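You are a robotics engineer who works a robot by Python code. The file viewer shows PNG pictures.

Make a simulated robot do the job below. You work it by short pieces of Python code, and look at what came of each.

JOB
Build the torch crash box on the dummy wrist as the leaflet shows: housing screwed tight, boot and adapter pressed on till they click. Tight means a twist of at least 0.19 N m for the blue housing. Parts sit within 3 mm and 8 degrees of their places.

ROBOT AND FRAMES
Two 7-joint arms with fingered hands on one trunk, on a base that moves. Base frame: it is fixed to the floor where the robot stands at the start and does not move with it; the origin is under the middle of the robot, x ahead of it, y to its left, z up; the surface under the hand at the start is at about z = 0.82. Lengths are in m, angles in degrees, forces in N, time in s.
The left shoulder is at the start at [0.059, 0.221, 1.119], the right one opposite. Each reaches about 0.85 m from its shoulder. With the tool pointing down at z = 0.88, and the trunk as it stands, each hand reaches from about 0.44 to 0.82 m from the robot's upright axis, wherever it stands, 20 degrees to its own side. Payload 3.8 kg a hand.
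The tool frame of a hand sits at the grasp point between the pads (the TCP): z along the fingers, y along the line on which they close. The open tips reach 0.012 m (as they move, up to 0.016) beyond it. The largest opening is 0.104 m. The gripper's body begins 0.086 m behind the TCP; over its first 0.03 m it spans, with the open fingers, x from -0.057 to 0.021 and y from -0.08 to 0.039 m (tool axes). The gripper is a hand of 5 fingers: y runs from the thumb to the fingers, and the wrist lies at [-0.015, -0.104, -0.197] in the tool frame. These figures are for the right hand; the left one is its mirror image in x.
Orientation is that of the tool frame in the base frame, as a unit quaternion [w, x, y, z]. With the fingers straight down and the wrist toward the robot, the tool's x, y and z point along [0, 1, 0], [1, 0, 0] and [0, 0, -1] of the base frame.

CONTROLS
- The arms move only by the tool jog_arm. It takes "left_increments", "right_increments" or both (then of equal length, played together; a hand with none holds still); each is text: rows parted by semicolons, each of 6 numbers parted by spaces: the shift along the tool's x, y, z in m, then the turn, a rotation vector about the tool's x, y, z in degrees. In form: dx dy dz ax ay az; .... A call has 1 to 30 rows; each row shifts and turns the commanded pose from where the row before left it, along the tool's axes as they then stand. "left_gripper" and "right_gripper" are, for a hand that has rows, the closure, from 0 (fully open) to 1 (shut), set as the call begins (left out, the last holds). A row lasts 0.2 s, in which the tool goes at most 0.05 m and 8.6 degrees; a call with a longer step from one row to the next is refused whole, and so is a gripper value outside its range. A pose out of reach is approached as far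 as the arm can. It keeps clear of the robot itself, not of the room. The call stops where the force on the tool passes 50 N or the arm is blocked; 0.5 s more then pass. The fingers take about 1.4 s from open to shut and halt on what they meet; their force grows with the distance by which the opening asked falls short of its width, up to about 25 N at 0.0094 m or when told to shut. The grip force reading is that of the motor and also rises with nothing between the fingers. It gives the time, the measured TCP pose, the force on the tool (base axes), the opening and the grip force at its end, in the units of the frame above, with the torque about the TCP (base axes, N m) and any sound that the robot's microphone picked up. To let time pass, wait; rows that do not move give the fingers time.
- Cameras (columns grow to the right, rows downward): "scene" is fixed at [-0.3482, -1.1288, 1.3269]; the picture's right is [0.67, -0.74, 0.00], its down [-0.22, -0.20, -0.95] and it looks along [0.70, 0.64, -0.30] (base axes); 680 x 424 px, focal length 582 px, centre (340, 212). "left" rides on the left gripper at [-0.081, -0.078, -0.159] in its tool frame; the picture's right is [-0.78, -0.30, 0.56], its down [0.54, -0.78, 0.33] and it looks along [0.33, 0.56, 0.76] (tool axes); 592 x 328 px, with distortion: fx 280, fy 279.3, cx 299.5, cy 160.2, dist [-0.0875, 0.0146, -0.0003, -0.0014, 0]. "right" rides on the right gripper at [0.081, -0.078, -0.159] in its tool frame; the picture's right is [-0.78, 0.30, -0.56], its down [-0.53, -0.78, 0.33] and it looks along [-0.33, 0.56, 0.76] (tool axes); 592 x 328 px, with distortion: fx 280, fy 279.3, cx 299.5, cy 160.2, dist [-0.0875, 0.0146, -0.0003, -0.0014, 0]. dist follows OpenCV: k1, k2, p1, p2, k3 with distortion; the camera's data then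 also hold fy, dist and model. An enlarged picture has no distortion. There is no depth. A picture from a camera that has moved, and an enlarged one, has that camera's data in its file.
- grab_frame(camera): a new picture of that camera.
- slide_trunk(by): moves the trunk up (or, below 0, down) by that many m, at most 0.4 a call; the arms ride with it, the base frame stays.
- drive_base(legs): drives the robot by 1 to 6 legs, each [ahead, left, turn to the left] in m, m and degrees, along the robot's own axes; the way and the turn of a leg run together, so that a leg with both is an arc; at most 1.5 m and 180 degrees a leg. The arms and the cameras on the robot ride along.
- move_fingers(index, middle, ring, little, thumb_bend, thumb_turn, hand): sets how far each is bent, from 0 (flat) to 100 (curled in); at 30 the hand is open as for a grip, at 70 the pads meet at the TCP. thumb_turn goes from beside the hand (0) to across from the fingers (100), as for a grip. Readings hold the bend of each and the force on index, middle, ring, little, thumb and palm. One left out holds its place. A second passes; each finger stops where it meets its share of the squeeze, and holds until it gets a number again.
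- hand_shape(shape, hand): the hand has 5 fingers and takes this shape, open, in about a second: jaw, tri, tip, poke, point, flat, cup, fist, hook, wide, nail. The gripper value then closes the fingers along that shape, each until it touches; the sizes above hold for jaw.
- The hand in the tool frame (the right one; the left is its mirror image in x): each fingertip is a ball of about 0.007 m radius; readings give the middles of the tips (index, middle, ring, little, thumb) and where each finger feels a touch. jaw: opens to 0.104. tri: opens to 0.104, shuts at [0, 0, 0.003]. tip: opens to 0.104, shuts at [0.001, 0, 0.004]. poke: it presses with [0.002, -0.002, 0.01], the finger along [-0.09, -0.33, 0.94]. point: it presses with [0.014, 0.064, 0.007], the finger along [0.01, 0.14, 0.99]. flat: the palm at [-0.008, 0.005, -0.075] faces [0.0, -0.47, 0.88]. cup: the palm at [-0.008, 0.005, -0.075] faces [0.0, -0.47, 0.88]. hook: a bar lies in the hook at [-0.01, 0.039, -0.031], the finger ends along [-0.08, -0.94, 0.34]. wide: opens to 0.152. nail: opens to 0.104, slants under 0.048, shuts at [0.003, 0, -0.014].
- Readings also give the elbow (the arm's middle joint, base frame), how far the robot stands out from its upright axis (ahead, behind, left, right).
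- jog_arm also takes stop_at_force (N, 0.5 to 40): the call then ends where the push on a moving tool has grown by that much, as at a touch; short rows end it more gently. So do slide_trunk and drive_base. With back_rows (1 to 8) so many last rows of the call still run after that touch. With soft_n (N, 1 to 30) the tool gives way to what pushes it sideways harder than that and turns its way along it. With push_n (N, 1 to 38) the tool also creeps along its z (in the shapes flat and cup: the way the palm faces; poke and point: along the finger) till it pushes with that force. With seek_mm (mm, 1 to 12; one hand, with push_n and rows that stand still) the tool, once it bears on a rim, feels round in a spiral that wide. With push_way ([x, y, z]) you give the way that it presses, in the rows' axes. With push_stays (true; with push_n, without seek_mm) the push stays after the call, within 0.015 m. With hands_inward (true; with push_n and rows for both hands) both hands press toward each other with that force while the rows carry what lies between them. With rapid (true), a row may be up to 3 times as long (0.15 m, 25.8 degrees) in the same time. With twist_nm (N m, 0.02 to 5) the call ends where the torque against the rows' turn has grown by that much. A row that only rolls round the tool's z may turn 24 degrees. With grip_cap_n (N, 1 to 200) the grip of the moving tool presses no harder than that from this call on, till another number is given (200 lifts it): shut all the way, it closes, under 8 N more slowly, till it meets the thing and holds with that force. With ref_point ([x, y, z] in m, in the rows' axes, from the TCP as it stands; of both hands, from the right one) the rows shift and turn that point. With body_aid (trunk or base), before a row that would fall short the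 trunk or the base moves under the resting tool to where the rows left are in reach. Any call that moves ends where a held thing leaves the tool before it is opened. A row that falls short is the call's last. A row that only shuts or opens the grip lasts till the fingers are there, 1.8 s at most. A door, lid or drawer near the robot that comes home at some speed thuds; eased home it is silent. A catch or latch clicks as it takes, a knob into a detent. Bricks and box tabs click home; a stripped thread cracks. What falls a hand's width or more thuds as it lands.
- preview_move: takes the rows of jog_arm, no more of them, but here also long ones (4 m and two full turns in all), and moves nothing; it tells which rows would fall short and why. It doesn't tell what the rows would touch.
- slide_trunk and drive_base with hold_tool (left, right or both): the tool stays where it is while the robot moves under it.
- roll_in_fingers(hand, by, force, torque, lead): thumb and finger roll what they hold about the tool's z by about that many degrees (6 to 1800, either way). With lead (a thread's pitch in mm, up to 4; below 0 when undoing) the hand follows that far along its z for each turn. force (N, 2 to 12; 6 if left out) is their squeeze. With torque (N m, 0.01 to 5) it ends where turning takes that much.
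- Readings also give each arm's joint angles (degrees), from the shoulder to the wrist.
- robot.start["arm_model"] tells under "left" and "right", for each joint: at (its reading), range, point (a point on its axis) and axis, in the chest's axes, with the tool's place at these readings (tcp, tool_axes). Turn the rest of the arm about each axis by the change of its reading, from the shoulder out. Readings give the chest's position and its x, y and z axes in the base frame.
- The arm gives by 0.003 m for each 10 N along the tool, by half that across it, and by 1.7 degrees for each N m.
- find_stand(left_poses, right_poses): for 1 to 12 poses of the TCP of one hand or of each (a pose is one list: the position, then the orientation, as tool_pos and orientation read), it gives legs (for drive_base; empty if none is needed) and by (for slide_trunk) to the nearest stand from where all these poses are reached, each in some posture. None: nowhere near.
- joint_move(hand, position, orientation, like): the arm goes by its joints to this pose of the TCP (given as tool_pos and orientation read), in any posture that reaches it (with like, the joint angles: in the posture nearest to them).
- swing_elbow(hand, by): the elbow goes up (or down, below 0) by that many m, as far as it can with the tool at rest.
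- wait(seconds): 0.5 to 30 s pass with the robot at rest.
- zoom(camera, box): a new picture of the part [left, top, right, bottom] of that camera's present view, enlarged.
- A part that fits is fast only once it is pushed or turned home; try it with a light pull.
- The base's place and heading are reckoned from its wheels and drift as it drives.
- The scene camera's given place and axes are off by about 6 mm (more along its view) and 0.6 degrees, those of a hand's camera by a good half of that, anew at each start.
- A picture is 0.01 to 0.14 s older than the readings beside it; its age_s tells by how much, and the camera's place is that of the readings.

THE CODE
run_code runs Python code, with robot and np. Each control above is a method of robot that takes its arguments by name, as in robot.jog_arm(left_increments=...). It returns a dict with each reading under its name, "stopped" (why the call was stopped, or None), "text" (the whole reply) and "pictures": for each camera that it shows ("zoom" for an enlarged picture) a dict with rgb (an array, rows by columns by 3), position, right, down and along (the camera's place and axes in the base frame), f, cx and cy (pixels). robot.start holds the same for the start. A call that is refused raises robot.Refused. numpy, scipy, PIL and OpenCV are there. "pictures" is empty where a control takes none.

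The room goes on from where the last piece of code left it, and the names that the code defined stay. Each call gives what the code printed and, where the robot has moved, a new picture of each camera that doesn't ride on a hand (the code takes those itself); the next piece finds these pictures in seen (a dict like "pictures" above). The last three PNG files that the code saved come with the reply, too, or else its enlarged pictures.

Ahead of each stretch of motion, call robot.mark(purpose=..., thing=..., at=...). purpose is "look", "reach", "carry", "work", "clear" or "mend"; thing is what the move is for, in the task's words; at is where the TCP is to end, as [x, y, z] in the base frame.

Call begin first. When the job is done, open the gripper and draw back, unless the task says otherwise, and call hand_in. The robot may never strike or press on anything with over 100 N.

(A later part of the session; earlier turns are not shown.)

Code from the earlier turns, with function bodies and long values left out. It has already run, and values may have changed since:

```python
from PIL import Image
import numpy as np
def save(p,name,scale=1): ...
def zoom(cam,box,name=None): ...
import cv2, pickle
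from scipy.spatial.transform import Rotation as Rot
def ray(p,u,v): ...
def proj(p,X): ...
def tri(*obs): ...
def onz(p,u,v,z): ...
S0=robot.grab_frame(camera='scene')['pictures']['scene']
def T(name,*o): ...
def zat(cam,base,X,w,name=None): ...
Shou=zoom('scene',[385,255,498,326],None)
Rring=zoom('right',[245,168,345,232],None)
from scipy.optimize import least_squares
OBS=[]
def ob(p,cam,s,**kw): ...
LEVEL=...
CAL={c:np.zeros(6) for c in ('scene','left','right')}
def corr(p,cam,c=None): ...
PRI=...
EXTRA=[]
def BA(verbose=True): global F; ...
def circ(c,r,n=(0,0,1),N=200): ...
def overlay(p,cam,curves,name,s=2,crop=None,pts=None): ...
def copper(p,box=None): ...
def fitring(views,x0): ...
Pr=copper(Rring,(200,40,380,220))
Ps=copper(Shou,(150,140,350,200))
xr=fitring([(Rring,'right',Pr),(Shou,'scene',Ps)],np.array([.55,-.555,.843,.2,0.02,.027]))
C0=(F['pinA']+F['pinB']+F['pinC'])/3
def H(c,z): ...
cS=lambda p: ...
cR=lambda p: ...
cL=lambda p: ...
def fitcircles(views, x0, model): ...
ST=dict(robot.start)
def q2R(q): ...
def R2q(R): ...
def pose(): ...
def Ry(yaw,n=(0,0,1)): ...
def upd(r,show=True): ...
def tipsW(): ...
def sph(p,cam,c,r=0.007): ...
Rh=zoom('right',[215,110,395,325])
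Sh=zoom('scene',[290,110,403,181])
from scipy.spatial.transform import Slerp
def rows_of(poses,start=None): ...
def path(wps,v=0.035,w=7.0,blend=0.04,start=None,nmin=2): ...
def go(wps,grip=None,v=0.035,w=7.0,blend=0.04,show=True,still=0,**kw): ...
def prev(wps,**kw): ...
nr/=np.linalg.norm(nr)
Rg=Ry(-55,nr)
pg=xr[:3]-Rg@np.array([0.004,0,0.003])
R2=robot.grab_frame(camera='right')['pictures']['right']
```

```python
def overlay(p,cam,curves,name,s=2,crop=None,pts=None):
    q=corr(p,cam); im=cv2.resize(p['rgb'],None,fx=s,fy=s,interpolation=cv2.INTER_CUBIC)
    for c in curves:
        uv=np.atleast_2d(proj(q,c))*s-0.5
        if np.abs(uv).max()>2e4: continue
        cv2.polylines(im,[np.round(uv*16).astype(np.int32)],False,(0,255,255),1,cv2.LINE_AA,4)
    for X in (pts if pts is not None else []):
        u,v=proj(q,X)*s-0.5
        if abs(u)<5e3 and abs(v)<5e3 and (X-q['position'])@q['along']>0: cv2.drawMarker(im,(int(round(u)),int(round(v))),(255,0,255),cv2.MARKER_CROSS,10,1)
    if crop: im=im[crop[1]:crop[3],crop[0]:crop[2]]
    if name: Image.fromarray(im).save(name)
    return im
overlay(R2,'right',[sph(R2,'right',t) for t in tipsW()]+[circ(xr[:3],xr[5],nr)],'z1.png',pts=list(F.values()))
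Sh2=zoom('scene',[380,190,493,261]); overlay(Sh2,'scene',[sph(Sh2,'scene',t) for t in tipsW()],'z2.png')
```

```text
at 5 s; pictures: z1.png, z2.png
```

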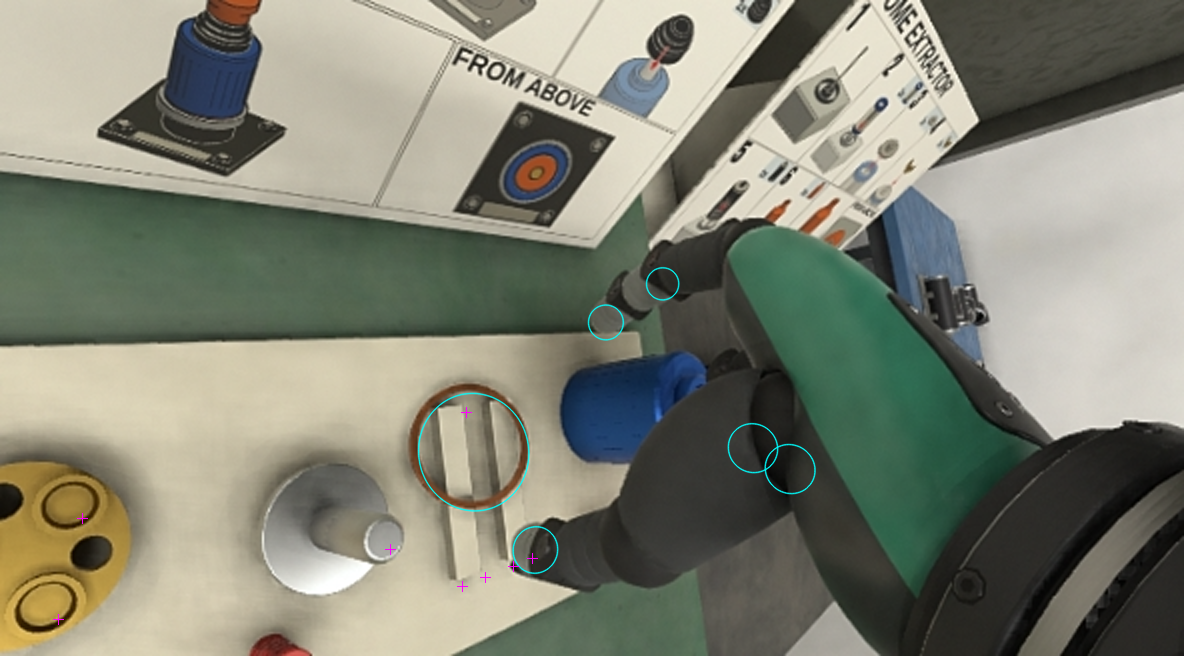

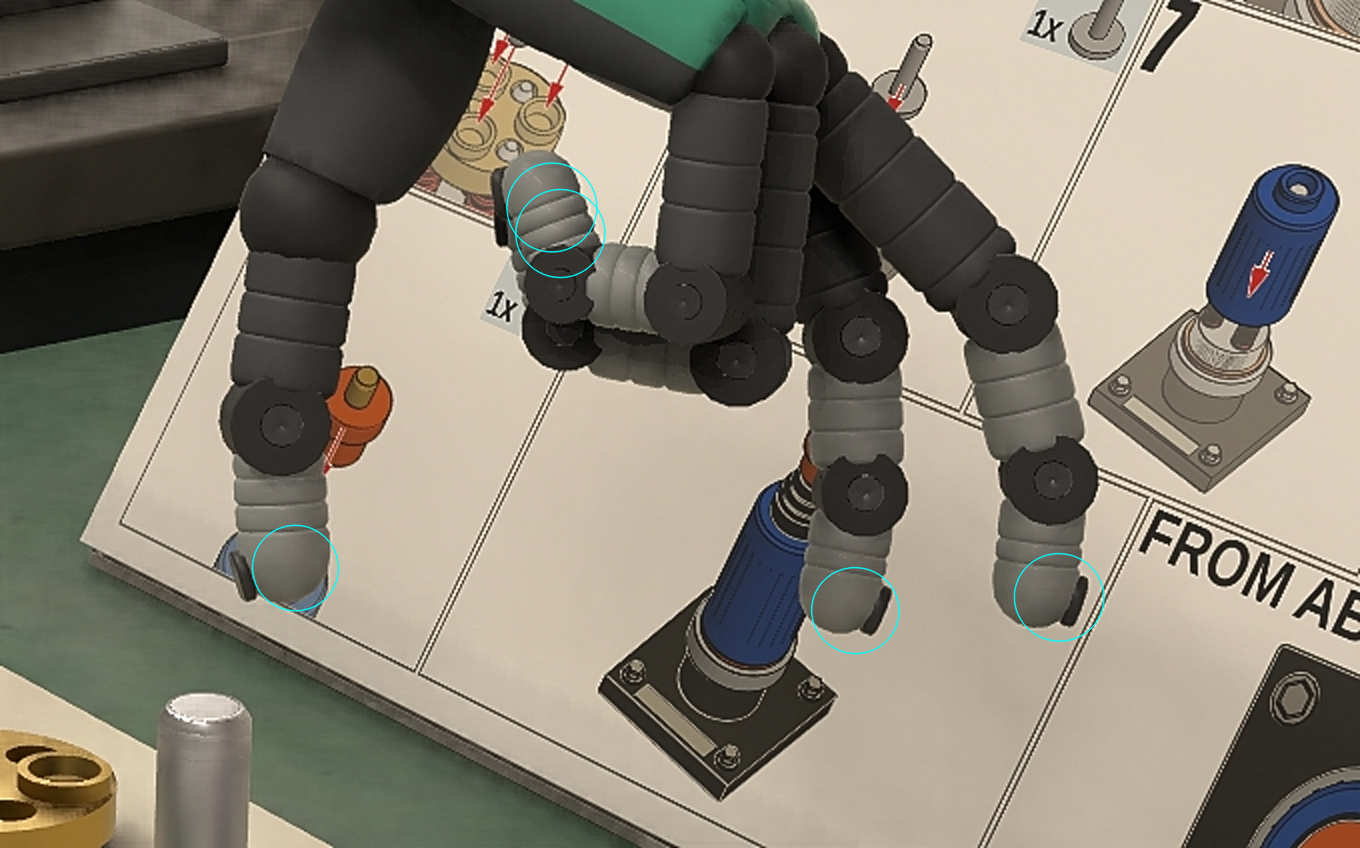

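```python
R2a=zoom('right',[125,180,295,305]); save(R2a,'z1.png',2)
R2b=zoom('right',[0,222,110,328]); save(R2b,'z2.png',2)
g=robot.grab_frame(camera='scene'); print([k for k in g.keys()]); print(g.get('right_fingertips'),g.get('right_tool_pos'))
```

```text
['stopped', 'text', 'taken', 'pictures']
None None
at 5 s; pictures: z1.png, z2.png
```

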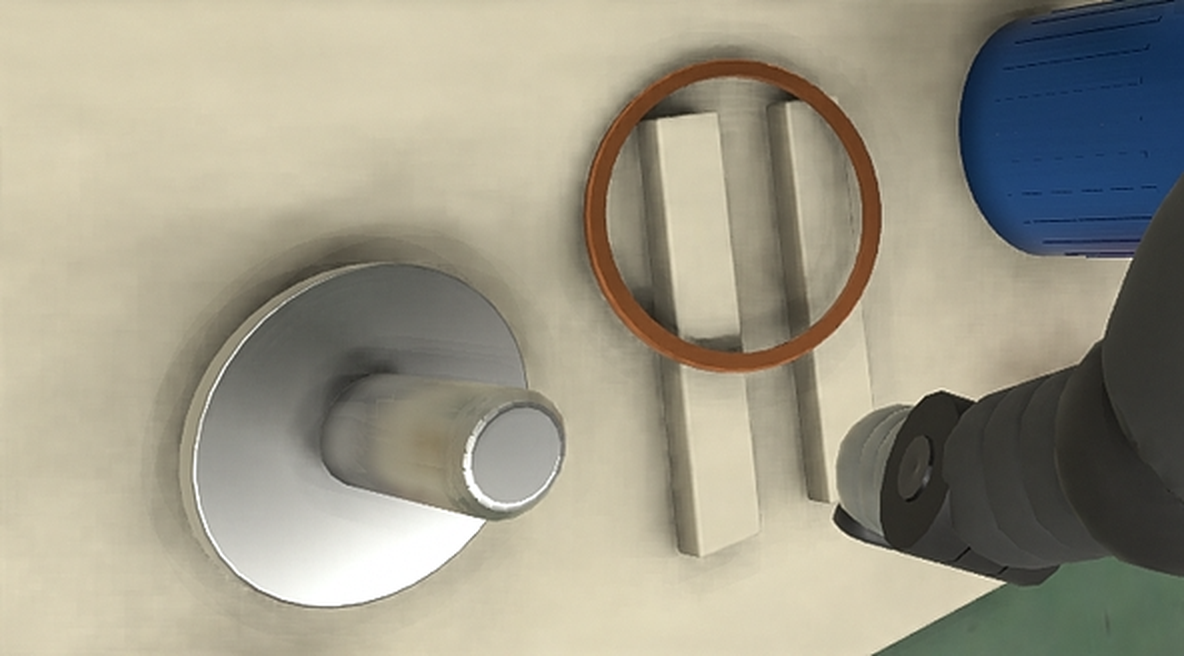

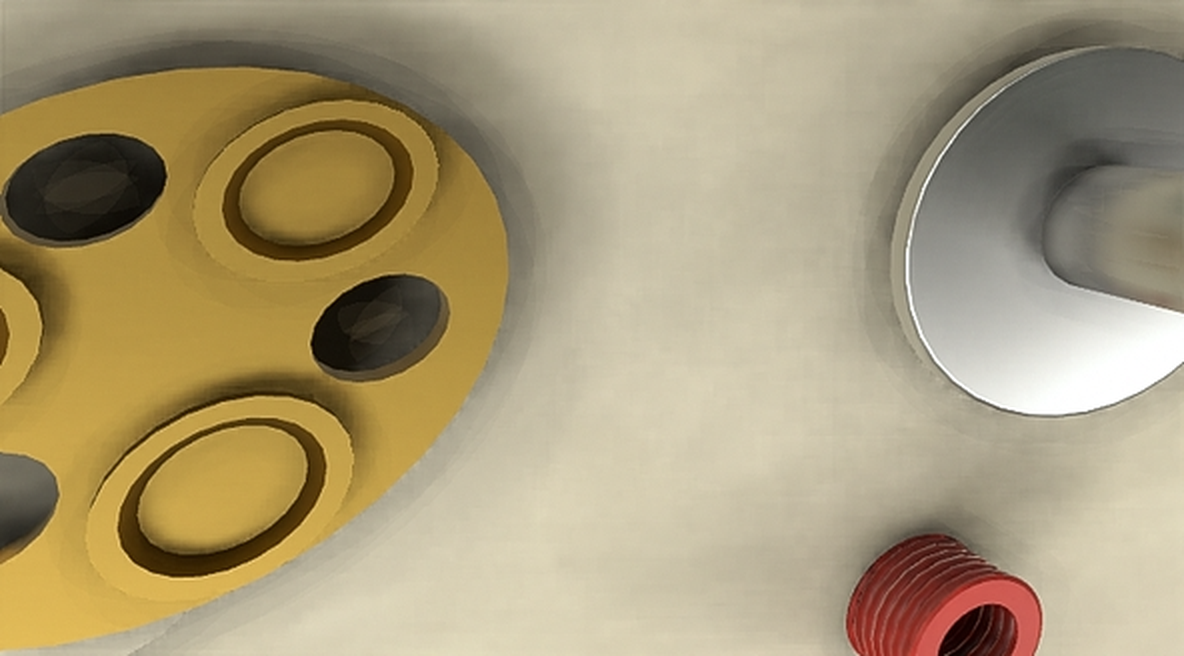

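```python
ob(R2a,'right',2,plung=(514,455),barA=(699,556),barB=(759,534),barE=(718,113))
ob(R2b,'right',2,cupB=(317,190),cupC=(222,498))
BA()
P2=copper(R2a,(280,20,450,195))
xr=fitring([(Rring,'right',Pr),(Shou,'scene',Ps),(R2a,'right',P2)],xr); print(xr)
nr=np.array([xr[3],xr[4],1]); nr/=np.linalg.norm(nr)
overlay(R2a,'right',[sph(R2,'right',t) for t in tipsW()]+[circ(xr[:3],xr[5],nr)],'z1.png',pts=list(F.values()))
overlay(Sh2,'scene',[sph(Sh2,'scene',t) for t in tipsW()],'z2.png')
```

```text
cost 22.83956335883585 194
scene [5.7451 1.3506 5.143 ] [-0.1377  0.4817 -0.0556] sd [3.1296 2.7846 3.8712] [0.1128 0.1635 0.1264]
left [ 1.8677 -0.3502  7.0874] [ 0.0713 -0.0791  0.002 ] sd [2.5929 1.978  2.4689] [0.1912 0.2123 0.1709]
right [ 2.7019  0.5146 -3.4234] [0.0995 0.0947 0.0666] sd [2.2749 1.4081 2.0411] [0.1407 0.1296 0.1412]
ball1 [ 0.6627 -0.2332  0.8456] [1.8 2.  3. ]
ball2 [ 0.6485 -0.2787  0.8455] [1.7 1.8 3. ]
ball3 [ 0.6344 -0.3245  0.8456] [1.6 1.6 3. ]
barA [ 0.4996 -0.5248  0.8387] [0.9 0.8 2.8]
barB [ 0.4953 -0.5372  0.8386] [0.9 0.8 2.8]
barC [ 0.4904 -0.5533  0.8387] [0.9 0.8 2.8]
barD [ 0.4867 -0.5661  0.8384] [0.9 0.7 2.8]
barE [ 0.5708 -0.5605  0.8394] [1.1 0.8 2.8]
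boltL [ 0.3677 -0.3375  0.8409] [1.1 1.5 2.8]
boltN [ 0.3432 -0.4171  0.8409] [1.  1.2 2.8]
boltR [ 0.4227 -0.442   0.841 ] [1.  1.2 2.8]
boot [ 0.4433 -0.2488  0.8455] [1.2 1.8 2.9]
cupA [ 0.6004 -0.389   0.8505] [1.4 1.4 2.9]
cupB [ 0.5999 -0.4165  0.8503] [1.2 1.3 2.9]
cupC [ 0.5761 -0.4023  0.8504] [1.2 1.3 2.9]
labA [ 0.3672 -0.3491  0.8352] [1.1 1.5 2.8]
labB [ 0.354  -0.3448  0.8355] [1.1 1.5 2.8]
labC [ 0.3361 -0.404   0.8353] [1.  1.3 2.8]
leaf [ 0.7461 -0.3087  0.8285] [2.1 1.9 3.1]
peg1 [ 0.5941 -0.2123  0.8424] [1.6 2.  3. ]
peg2 [ 0.5799 -0.2577  0.8424] [1.5 1.8 3. ]
peg3 [ 0.5659 -0.3031  0.8426] [1.4 1.7 3. ]
pinA [ 0.3919 -0.3742  0.9173] [1.  1.4 2.7]
pinB [ 0.4106 -0.3944  0.9173] [1.  1.3 2.7]
pinC [ 0.3836 -0.4004  0.9173] [0.9 1.3 2.7]
plung [ 0.5544 -0.4807  0.8926] [1.1 1.  2.8]
sp1 [ 0.6063 -0.3001  0.8559] [1.5 1.7 2.9]
sp2 [ 0.5191 -0.4489  0.8562] [1.1 1.1 2.9]
trayA [ 0.5751 -0.1657  0.8295] [1.7 2.2 3.1]
trayB [ 0.7163 -0.2091  0.8295] [2.1 2.2 3.1]
[('left', 'ball1', array([-0.24,  0.52])), ('left', 'trayB', array([-0.13, -1.17])), ('right', 'boltR', array([ 0.6 , -0.21])), ('right', 'cupA', array([ 0.52, -0.14])), ('right', 'cupB', array([-0.21, -0.52]))]
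[ 0.5518 -0.5574  0.8401  0.2212  0.146   0.0281]
at 5 s; pictures: z1.png, z2.png
```

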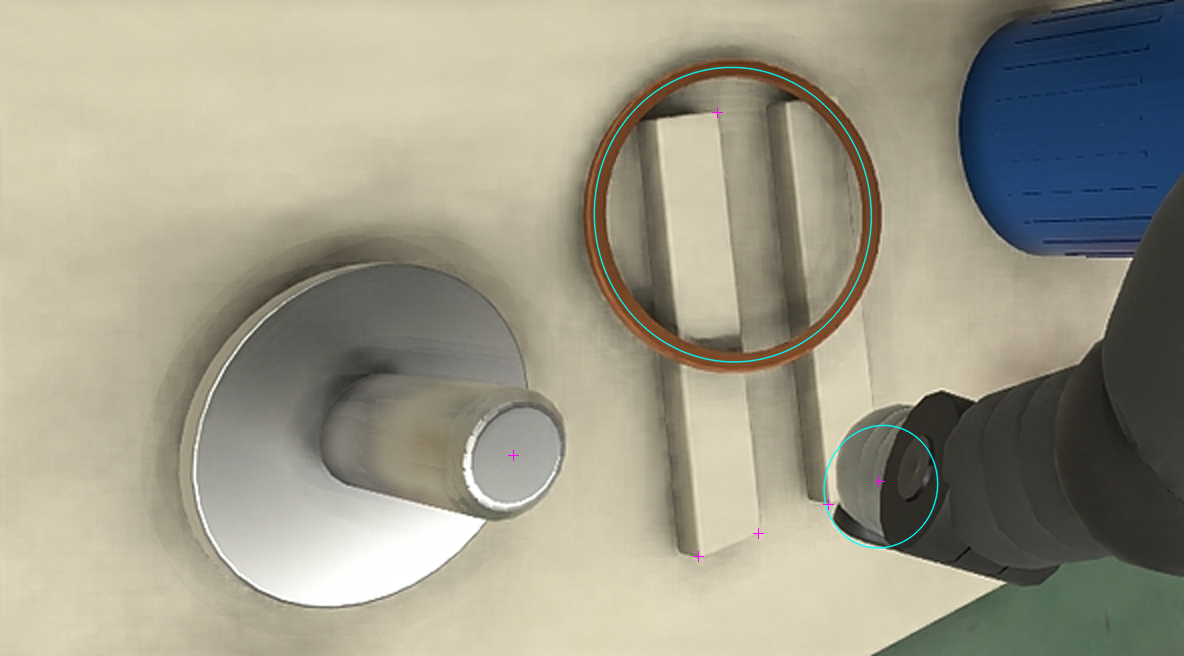

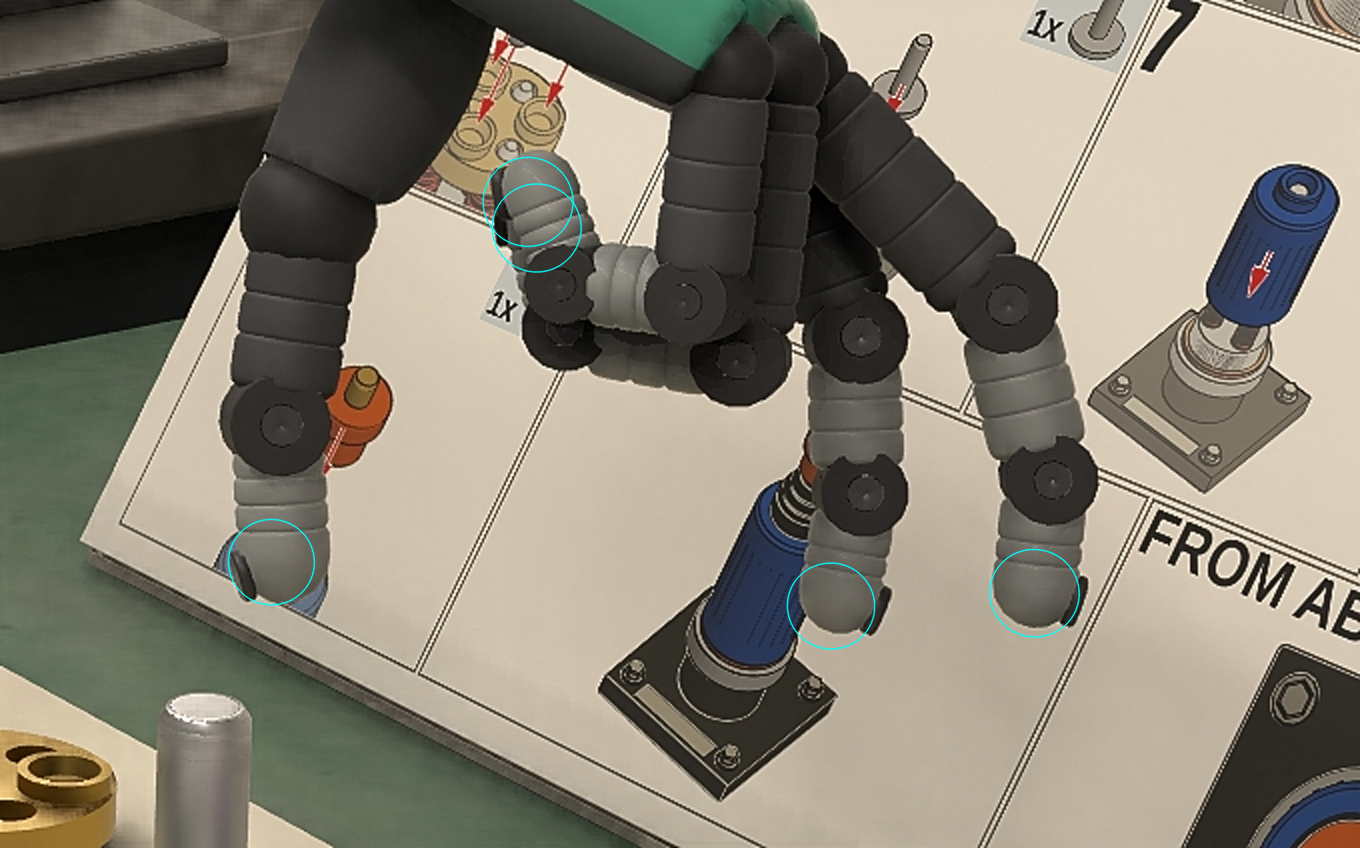

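```python
ANCH=[]
def anch(p,cam,s,X,uv,sig=0.001): ANCH.append((p,cam,np.array(X),np.array(uv)/s,sig))
def anchres(C,Fd):
    r=[]
    for p,cam,X,uv,sig in ANCH:
        q=corr(p,cam,C[cam]); r.append((proj(q,X)-uv)*np.linalg.norm(X-q['position'])/p['f']/sig)
    return np.concatenate(r)
EXTRA[:]=[anchres]
tw=tipsW()
anch(Sh2,'scene',2,tw[4],(284,559)); anch(Sh2,'scene',2,tw[0],(843,590)); anch(Sh2,'scene',2,tw[1],(1036,585))
anch(R2a,'right',2,tw[4],(893,472),0.0012)
BA()
xr=fitring([(Rring,'right',Pr),(Shou,'scene',Ps),(R2a,'right',P2)],xr); print(xr)
nr=np.array([xr[3],xr[4],1]); nr/=np.linalg.norm(nr)
```

```text
cost 25.773097468313885 202
scene [6.2582 3.2081 4.469 ] [-0.1198  0.3999 -0.0662] sd [2.5633 2.2657 3.3764] [0.1105 0.1395 0.1101]
left [1.876  0.9487 7.1582] [-0.0382 -0.1041  0.0044] sd [2.2787 1.6393 1.6099] [0.1735 0.2154 0.1614]
right [ 1.4793  1.7893 -3.148 ] [0.1836 0.0335 0.0325] sd [0.9577 1.0103 1.3355] [0.1128 0.1035 0.1328]
ball1 [ 0.6619 -0.2319  0.844 ] [1.5 1.6 1.1]
ball2 [ 0.6477 -0.2775  0.8439] [1.4 1.4 1.1]
ball3 [ 0.6336 -0.3234  0.844 ] [1.2 1.3 1. ]
barA [ 0.4989 -0.5241  0.837 ] [0.6 0.6 0.8]
barB [ 0.4947 -0.5365  0.8368] [0.6 0.6 0.8]
barC [ 0.4897 -0.5526  0.837 ] [0.6 0.6 0.8]
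barD [ 0.4861 -0.5654  0.8367] [0.6 0.6 0.9]
barE [ 0.5703 -0.5597  0.8377] [0.7 0.6 0.9]
boltL [ 0.3667 -0.3368  0.8393] [0.8 1.2 1. ]
boltN [ 0.3422 -0.4165  0.8393] [0.7 0.9 1. ]
boltR [ 0.4218 -0.4414  0.8394] [0.7 0.9 0.9]
boot [ 0.4422 -0.2479  0.8439] [1.  1.4 1.1]
cupA [ 0.5996 -0.388   0.8489] [1.1 1.1 1. ]
cupB [ 0.5992 -0.4155  0.8486] [0.9 1.  0.9]
cupC [ 0.5754 -0.4013  0.8488] [0.9 1.1 0.9]
labA [ 0.3662 -0.3484  0.8336] [0.8 1.1 1. ]
labB [ 0.353  -0.3442  0.8339] [0.8 1.1 1. ]
labC [ 0.3351 -0.4035  0.8337] [0.7 1.  1. ]
leaf [ 0.7455 -0.3073  0.8269] [1.7 1.5 1.2]
peg1 [ 0.5931 -0.2111  0.8408] [1.3 1.6 1.1]
peg2 [ 0.579  -0.2566  0.8408] [1.2 1.5 1.1]
peg3 [ 0.565  -0.3021  0.841 ] [1.1 1.3 1. ]
pinA [ 0.3908 -0.3736  0.9158] [0.7 1.  0.9]
pinB [ 0.4096 -0.3938  0.9157] [0.7 1.  0.9]
pinC [ 0.3826 -0.3998  0.9158] [0.7 0.9 0.9]
plung [ 0.5537 -0.4799  0.891 ] [0.7 0.8 0.8]
sp1 [ 0.6055 -0.299   0.8543] [1.2 1.3 1. ]
sp2 [ 0.5183 -0.4481  0.8546] [0.8 0.9 0.9]
trayA [ 0.5741 -0.1645  0.8279] [1.4 1.8 1.2]
trayB [ 0.7155 -0.2077  0.8279] [1.7 1.7 1.2]
[('left', 'ball1', array([-0.25,  0.54])), ('left', 'trayB', array([-0.18, -1.2 ])), ('right', 'boltR', array([ 0.6, -0.2])), ('right', 'cupA', array([ 0.51, -0.13])), ('right', 'cupB', array([-0.24, -0.55]))]
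[ 0.5513 -0.5566  0.8383  0.221   0.146   0.0282]
at 5 s; pictures: none, as the robot has not moved
```

```python
def gframe(ti,tt):
    ti=np.array(ti);tt=np.array(tt); o=(ti+tt)/2; y=ti-tt; y/=np.linalg.norm(y); z=np.array([0,0,1.]); z-=y*(z@y); z/=np.linalg.norm(z)
    return o,np.stack([np.cross(y,z),y,z],1)
og,Rgt=gframe([0.0057,0.0366,0.0055],[0.0012,-0.0366,0.003])
Rg=Ry(-57,nr)@Rgt.T; pg=xr[:3]+nr*0.0006-Rg@og
print(pg)
go([(pg+nr*0.014,Rg)],v=0.025,grip_cap_n=6)
print(ST['right_fingertips'],ST['right_bend'])
def look(X,wr=150,ws=113,curves=[],tips=True,pts=None,sr=2,ss=2):
    global Rz,Sz,Rf
    Rf=robot.grab_frame(camera='right')['pictures']['right']
    Rz=zat('right',cR(Rf),X,wr); Sz=zat('scene',cS(S0),X,ws)
    tw=tipsW()
    overlay(Rz,'right',([sph(Rz,'right',t) for t in (tw[0],tw[4])] if tips else [])+curves,'z1.png',s=sr,pts=pts)
    overlay(Sz,'scene',([sph(Sz,'scene',t) for t in (tw[0],tw[4])] if tips else [])+curves,'z2.png',s=ss,pts=pts)
look(xr[:3],wr=260,curves=[circ(xr[:3],xr[5],nr)],pts=list(F.values()))
```

```text
[ 0.5493 -0.5575  0.8439]
t 6.7 stop None pos [ 0.5532 -0.5546  0.8563] yaw -59.9 z [-0.1928 -0.17   -0.9664] F [0.0, 0.1, -0.4] T [-0.01, 0.03, 0.0] w 0.0801 gf 0.1 ff [0.1, 0.0, 0.1, 0.0, 0.1, 0.0] J [51.7, 54.1, -29.7, 77.6, 18.4, -93.5, 56.5]
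  >> ["right joints allow a turn about the tool's z of: [60.0, -110.0]"]
[[0.0064, 0.0459, 0.0056], [-0.0111, 0.0796, -0.0013], [-0.0251, -0.007, -0.0552], [-0.0362, -0.0074, -0.0601], [0.0017, -0.0492, 0.0023]] [39.0, 18.0, 95.0, 95.0, 43.0, 97.0]
at 7 s; pictures: scene, z1.png, z2.png
```

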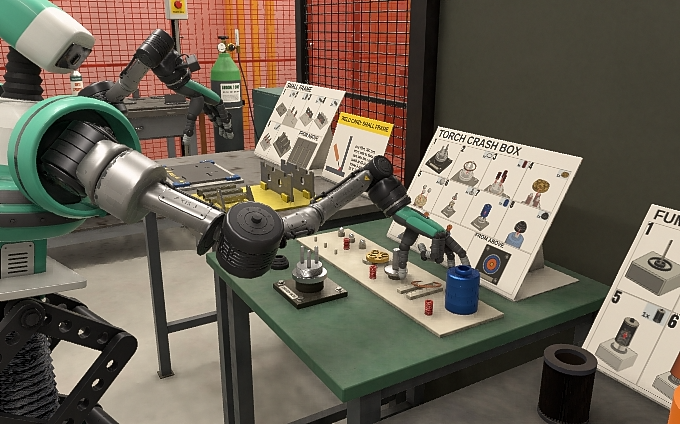

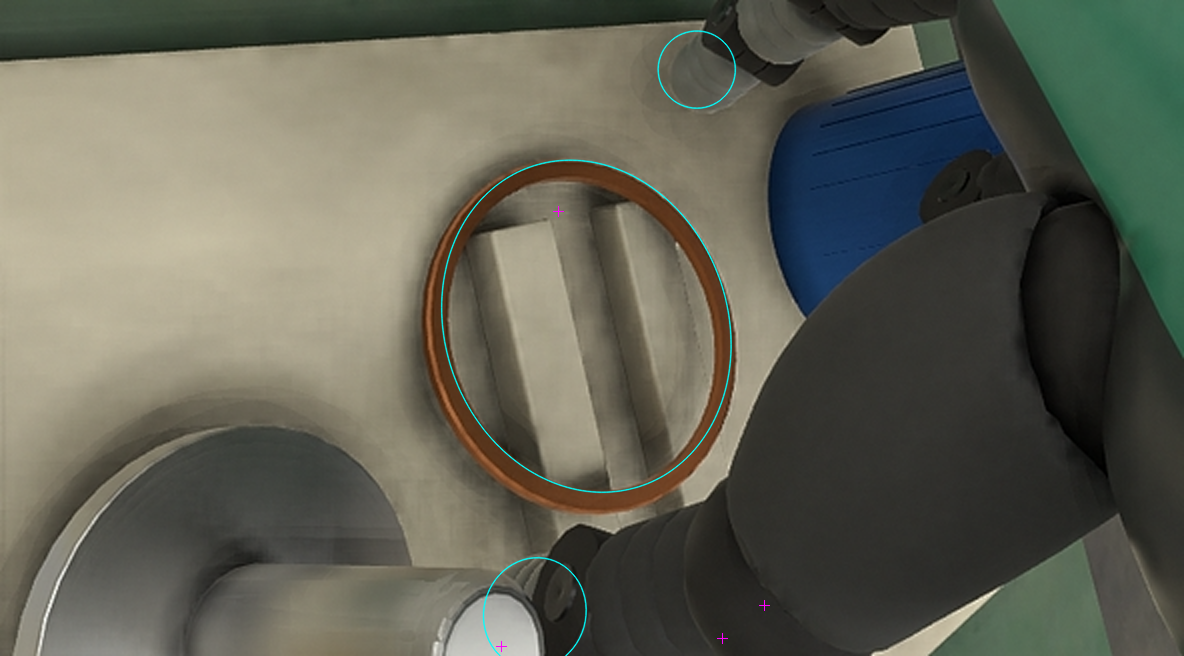

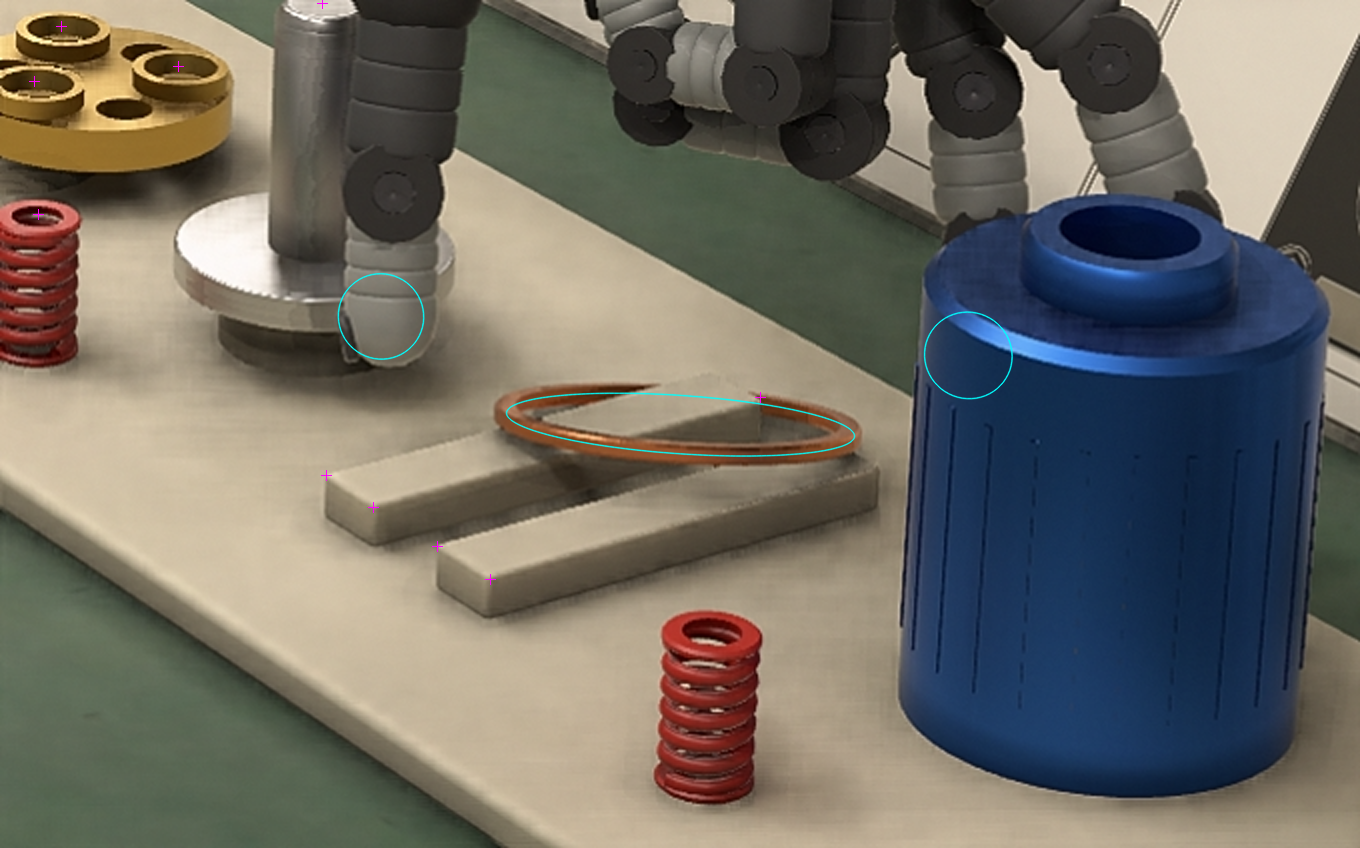

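```python
p,R=pose(); print(R.T@(Rf['position']-p), R.T@Rf['right'],R.T@Rf['along'],Rf['age_s'],ST['chest position'],ST['robot x, y, heading'])
R3=Rf; R3a=Rz; S3=Sz
R3b=zat('right',cR(Rf),F['plung'],130); overlay(R3b,'right',[],'z1.png',pts=list(F.values()))
R3c=zat('right',cR(Rf),xr[:3],190); overlay(R3c,'right',[circ(xr[:3],xr[5],nr)],'z2.png',pts=list(F.values()))
overlay(R3,'right',[],'z3.png',pts=list(F.values()))
```

```text
[ 0.081  -0.0777 -0.1586] [-0.7773  0.2968 -0.5548] [-0.3336  0.5533  0.7633] 0.042 [0.0202, 0.0003, 1.127] [0.0013, -0.0017, -0.1]
at 7 s; pictures: z1.png, z2.png, z3.png
```

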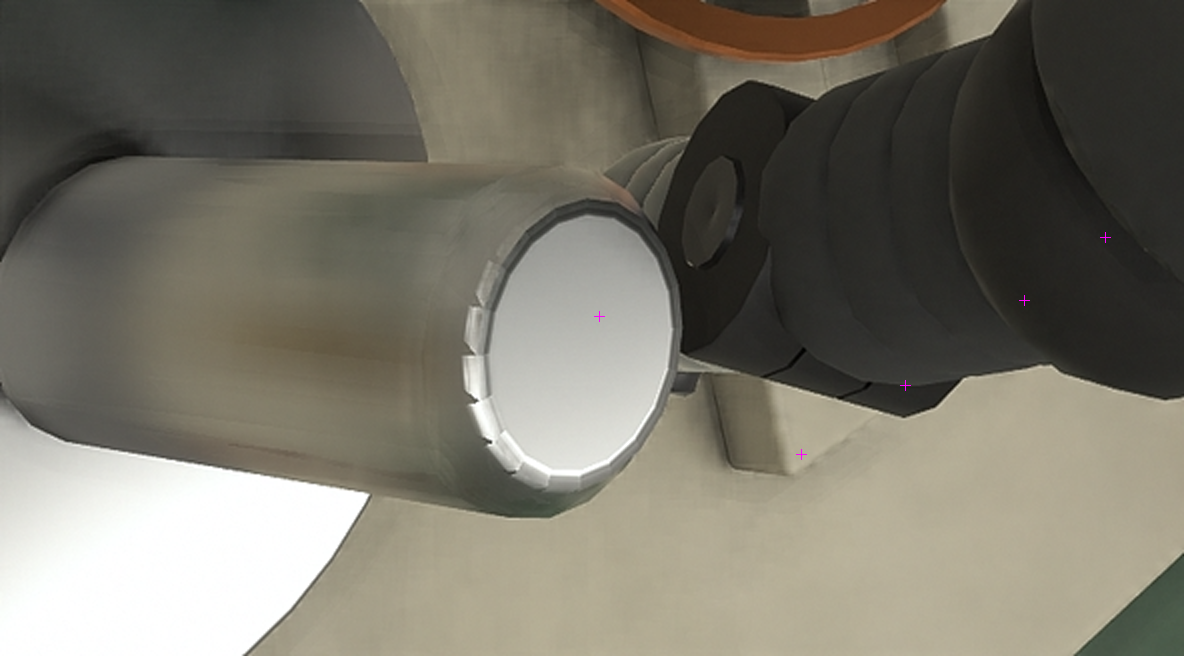

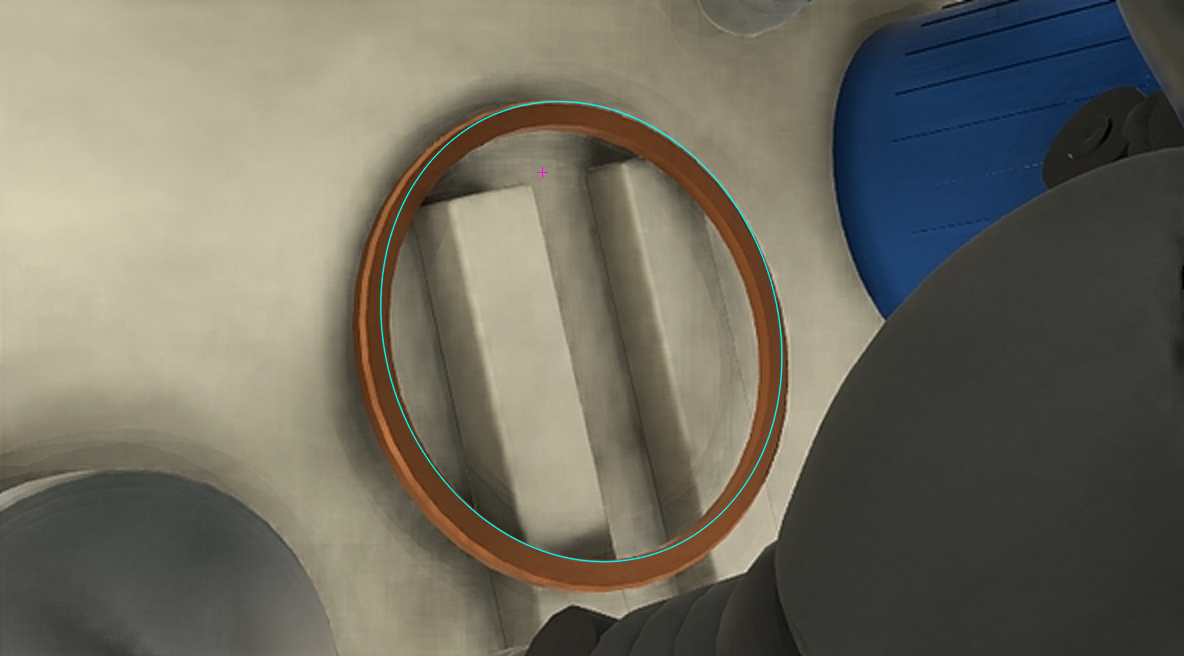

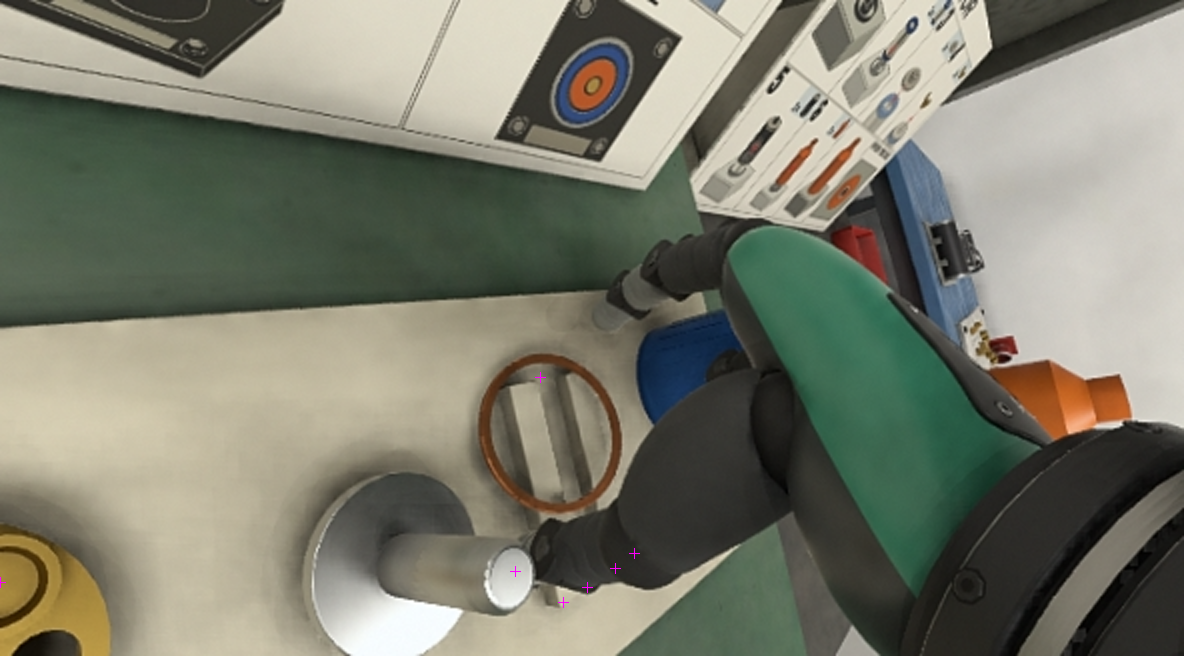

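```python
PD={}
def pkey(p): return tuple(np.round(np.array(p['position'])*1e4).astype(int))
def corr(p,cam,c=None,pd=None):
    c=CAL[cam] if c is None else c
    if '_R' not in p:
        R=np.stack([p['right'],p['down'],p['along']],1); U,_,Vt=np.linalg.svd(R); p['_R']=U@Vt
    R=p['_R']; q=dict(p); pos=np.array(p['position'])+R@c[:3]
    R2=R@Rot.from_rotvec(c[3:]).as_matrix()
    if cam!='scene':
        d=PD.get(pkey(p)) if pd is None else pd
        if d is not None:
            piv=pos+R2[:,2]*0.19; Rd=Rot.from_rotvec(d[3:]).as_matrix(); pos=piv+Rd@(pos-piv)+d[:3]; R2=Rd@R2
    q['position']=pos; q['right'],q['down'],q['along']=R2[:,0],R2[:,1],R2[:,2]; del q['_R']
    return q
PSIG=np.array([.0005]*3+[.002]*3)
def BA(verbose=True,show=None):
    global F
    names=sorted({o[2] for o in OBS}); names=[n for n in names if len({pkey(o[0]) for o in OBS if o[2]==n})>=2]
    X0=[tri(*[(corr(o[0],o[1]),o[3],o[4]) for o in OBS if o[2]==n])[0] for n in names]
    cams=['scene','left','right']; idx={n:i for i,n in enumerate(names)}
    obs=[o for o in OBS if o[2] in idx]
    keys=sorted({pkey(o[0]) for o in obs if o[1]!='scene'}); ki={k:i for i,k in enumerate(keys)}; n0=18+6*len(keys)
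    pics={}
    for o in obs: pics.setdefault(id(o[0]),(o[0],o[1],[]))[2].append(o)
    def res(x,det=False):
        C={c:x[6*i:6*i+6] for i,c in enumerate(cams)}; D6=x[18:n0].reshape(-1,6); X=x[n0:].reshape(-1,3); r=[]; D=[]
        for p,cam,os_ in pics.values():
            q=corr(p,cam,C[cam],None if cam=='scene' else D6[ki[pkey(p)]]); P=X[[idx[o[2]] for o in os_]]
            uv=np.atleast_2d(proj(q,P)); e=uv-np.array([[o[3],o[4]] for o in os_])
            dist=np.linalg.norm(P-q['position'],axis=1)[:,None]
            em=e*dist/p['f']; sig=np.hypot(0.6*dist/p['f'],0.00015)
            r.append((em/sig).ravel())
            if det: D+=[(cam,o[2],np.round(em[i]*1000,2)) for i,o in enumerate(os_)]
        for c in cams: r.append(C[c]/PRI[c])
        r.append((D6/PSIG).ravel())
        for g in LEVEL:
            z=np.array([X[idx[n],2] for n in g if n in idx])
            if len(z)>1: r.append((z-z.mean())/0.0003)
        for p,cam,Xa,uv,sig in ANCH:
            q=corr(p,cam,C[cam],np.zeros(6)); r.append((proj(q,Xa)-uv)*np.linalg.norm(Xa-q['position'])/p['f']/sig)
        return D if det else np.concatenate(r)
    x0=np.concatenate([CAL[c] for c in cams]+[PD.get(k,np.zeros(6)) for k in keys]+X0)
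    s=least_squares(res,x0,loss='soft_l1',x_scale=0.001,max_nfev=40)
    for i,c in enumerate(cams): CAL[c]=s.x[6*i:6*i+6].copy()
    for k,i in ki.items(): PD[k]=s.x[18+6*i:24+6*i].copy()
    F={n:s.x[n0+3*i:n0+3+3*i] for n,i in idx.items()}
    sd=np.sqrt(np.diag(np.linalg.inv(s.jac.T@s.jac)))
    if verbose:
        print('cost %.1f'%s.cost,len(s.fun))
        for i,c in enumerate(cams):
            if c!='left': print(c,np.round(CAL[c][:3]*1000,1),np.round(np.degrees(CAL[c][3:]),2),'sd',np.round(sd[6*i:6*i+3]*1000,1))
        for k in keys: print(' pose',np.array(k),np.round(PD[k][:3]*1000,1),np.round(np.degrees(PD[k][3:]),2))
        for n,i in idx.items():
            if show is None or n in show: print(n,F[n],np.round(sd[n0+3*i:n0+3+3*i]*1000,1))
        print([d for d in res(s.x,True) if np.abs(d[2]).max()>0.5])
ob(R3b,'right',2,plung=(581,341),barA=(790,474)); ob(R3c,'right',2,barE=(532,184),barF=(450,202),barG=(627,163))
ob(R2a,'right',2,barF=(657,119),barG=(786,103)); ob(Rring,'right',2,barF=(583,128),barG=(692,249))
LEVEL[-1]+=['barF','barG']
anch(S3,'scene',2,tipsW()[4],(391,322))
BA(show=['pinA','plung','barE','barA','sp2'])
P3=copper(R3c,(170,40,400,300))
xr=fitring([(Rring,'right',Pr),(Shou,'scene',Ps),(R2a,'right',P2),(R3c,'right',P3)],xr); print(xr)
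nr=np.array([xr[3],xr[4],1]); nr/=np.linalg.norm(nr)
overlay(R3c,'right',[circ(xr[:3],xr[5],nr)],'z1.png',pts=list(F.values()));
```

```text
cost 28.7 248
scene [5.3 2.3 1.5] [-0.12  0.4   0.12] sd [3.  2.2 3.3]
right [ 2.   0.7 -4.5] [ 0.09 -0.12  0.09] sd [1.  0.9 1.2]
 pose [ 3261 -3663 12368] [0.2 0.2 0.4] [ 0.05  0.01 -0.01]
 pose [ 3505 -1173 12398] [-0.   0.1 -0.1] [ 0.04 -0.02  0.  ]
 pose [ 6133 -4222  9851] [ 0.2 -0.4  0.3] [-0.04 -0.03  0.03]
 pose [ 6183 -4126 10652] [-0.8  0.2 -0.7] [ 0.03  0.02 -0.01]
barA [ 0.4988 -0.5228  0.8369] [0.8 0.6 0.8]
barE [ 0.5704 -0.5586  0.8373] [0.9 0.7 0.8]
pinA [ 0.3907 -0.3719  0.9165] [0.8 1.  0.8]
plung [ 0.5539 -0.4789  0.8912] [0.8 0.7 0.7]
sp2 [ 0.5184 -0.4467  0.8547] [0.9 0.8 0.8]
[('left', 'ball1', array([-0.29,  0.61])), ('left', 'trayB', array([-0.07, -1.14])), ('right', 'boltR', array([ 0.67, -0.12])), ('right', 'cupA', array([ 0.52, -0.14]))]
[ 0.5512 -0.5555  0.8381  0.224   0.1424  0.0283]
at 7 s; pictures: z1.png
```

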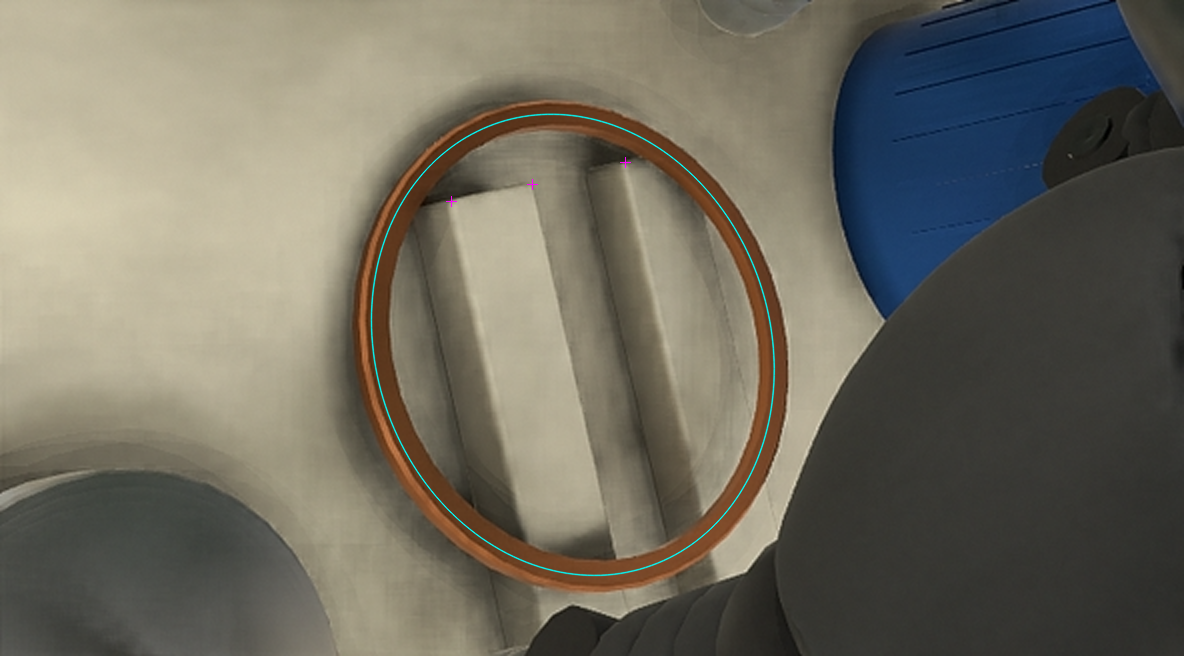

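```python
og,Rgt=gframe([0.006,0.0366,0.0057],[0.0015,-0.0366,0.0028])
Rg=Ry(-57,nr)@Rgt.T; pg=xr[:3]+nr*0.0005-Rg@og
go([(pg,Rg)],v=0.005,stop_at_force=4)
print(pg,ST['right_fingertips'],ST['right_bend'])
look(xr[:3],wr=260,curves=[circ(xr[:3],xr[5],nr)],pts=list(F.values()))
```

```text
t 8.2 stop None pos [ 0.5504 -0.5578  0.8443] yaw -59.9 z [-0.1928 -0.17   -0.9664] F [-0.1, -0.5, -0.3] T [0.0, 0.02, -0.01] w 0.0801 gf 0.0 ff [0.1, 0.1, 0.0, 0.1, 0.0, 0.0] J [50.0, 54.3, -29.5, 77.4, 18.4, -92.1, 57.2]
  >> ["right joints allow a turn about the tool's z of: [60.0, -110.0]"]
[ 0.549  -0.5564  0.8437] [[0.0064, 0.0459, 0.0056], [-0.0111, 0.0796, -0.0013], [-0.0251, -0.007, -0.0552], [-0.0362, -0.0074, -0.0601], [0.0017, -0.0492, 0.0023]] [39.0, 18.0, 95.0, 95.0, 43.0, 97.0]
at 8 s; pictures: scene, z1.png, z2.png
```

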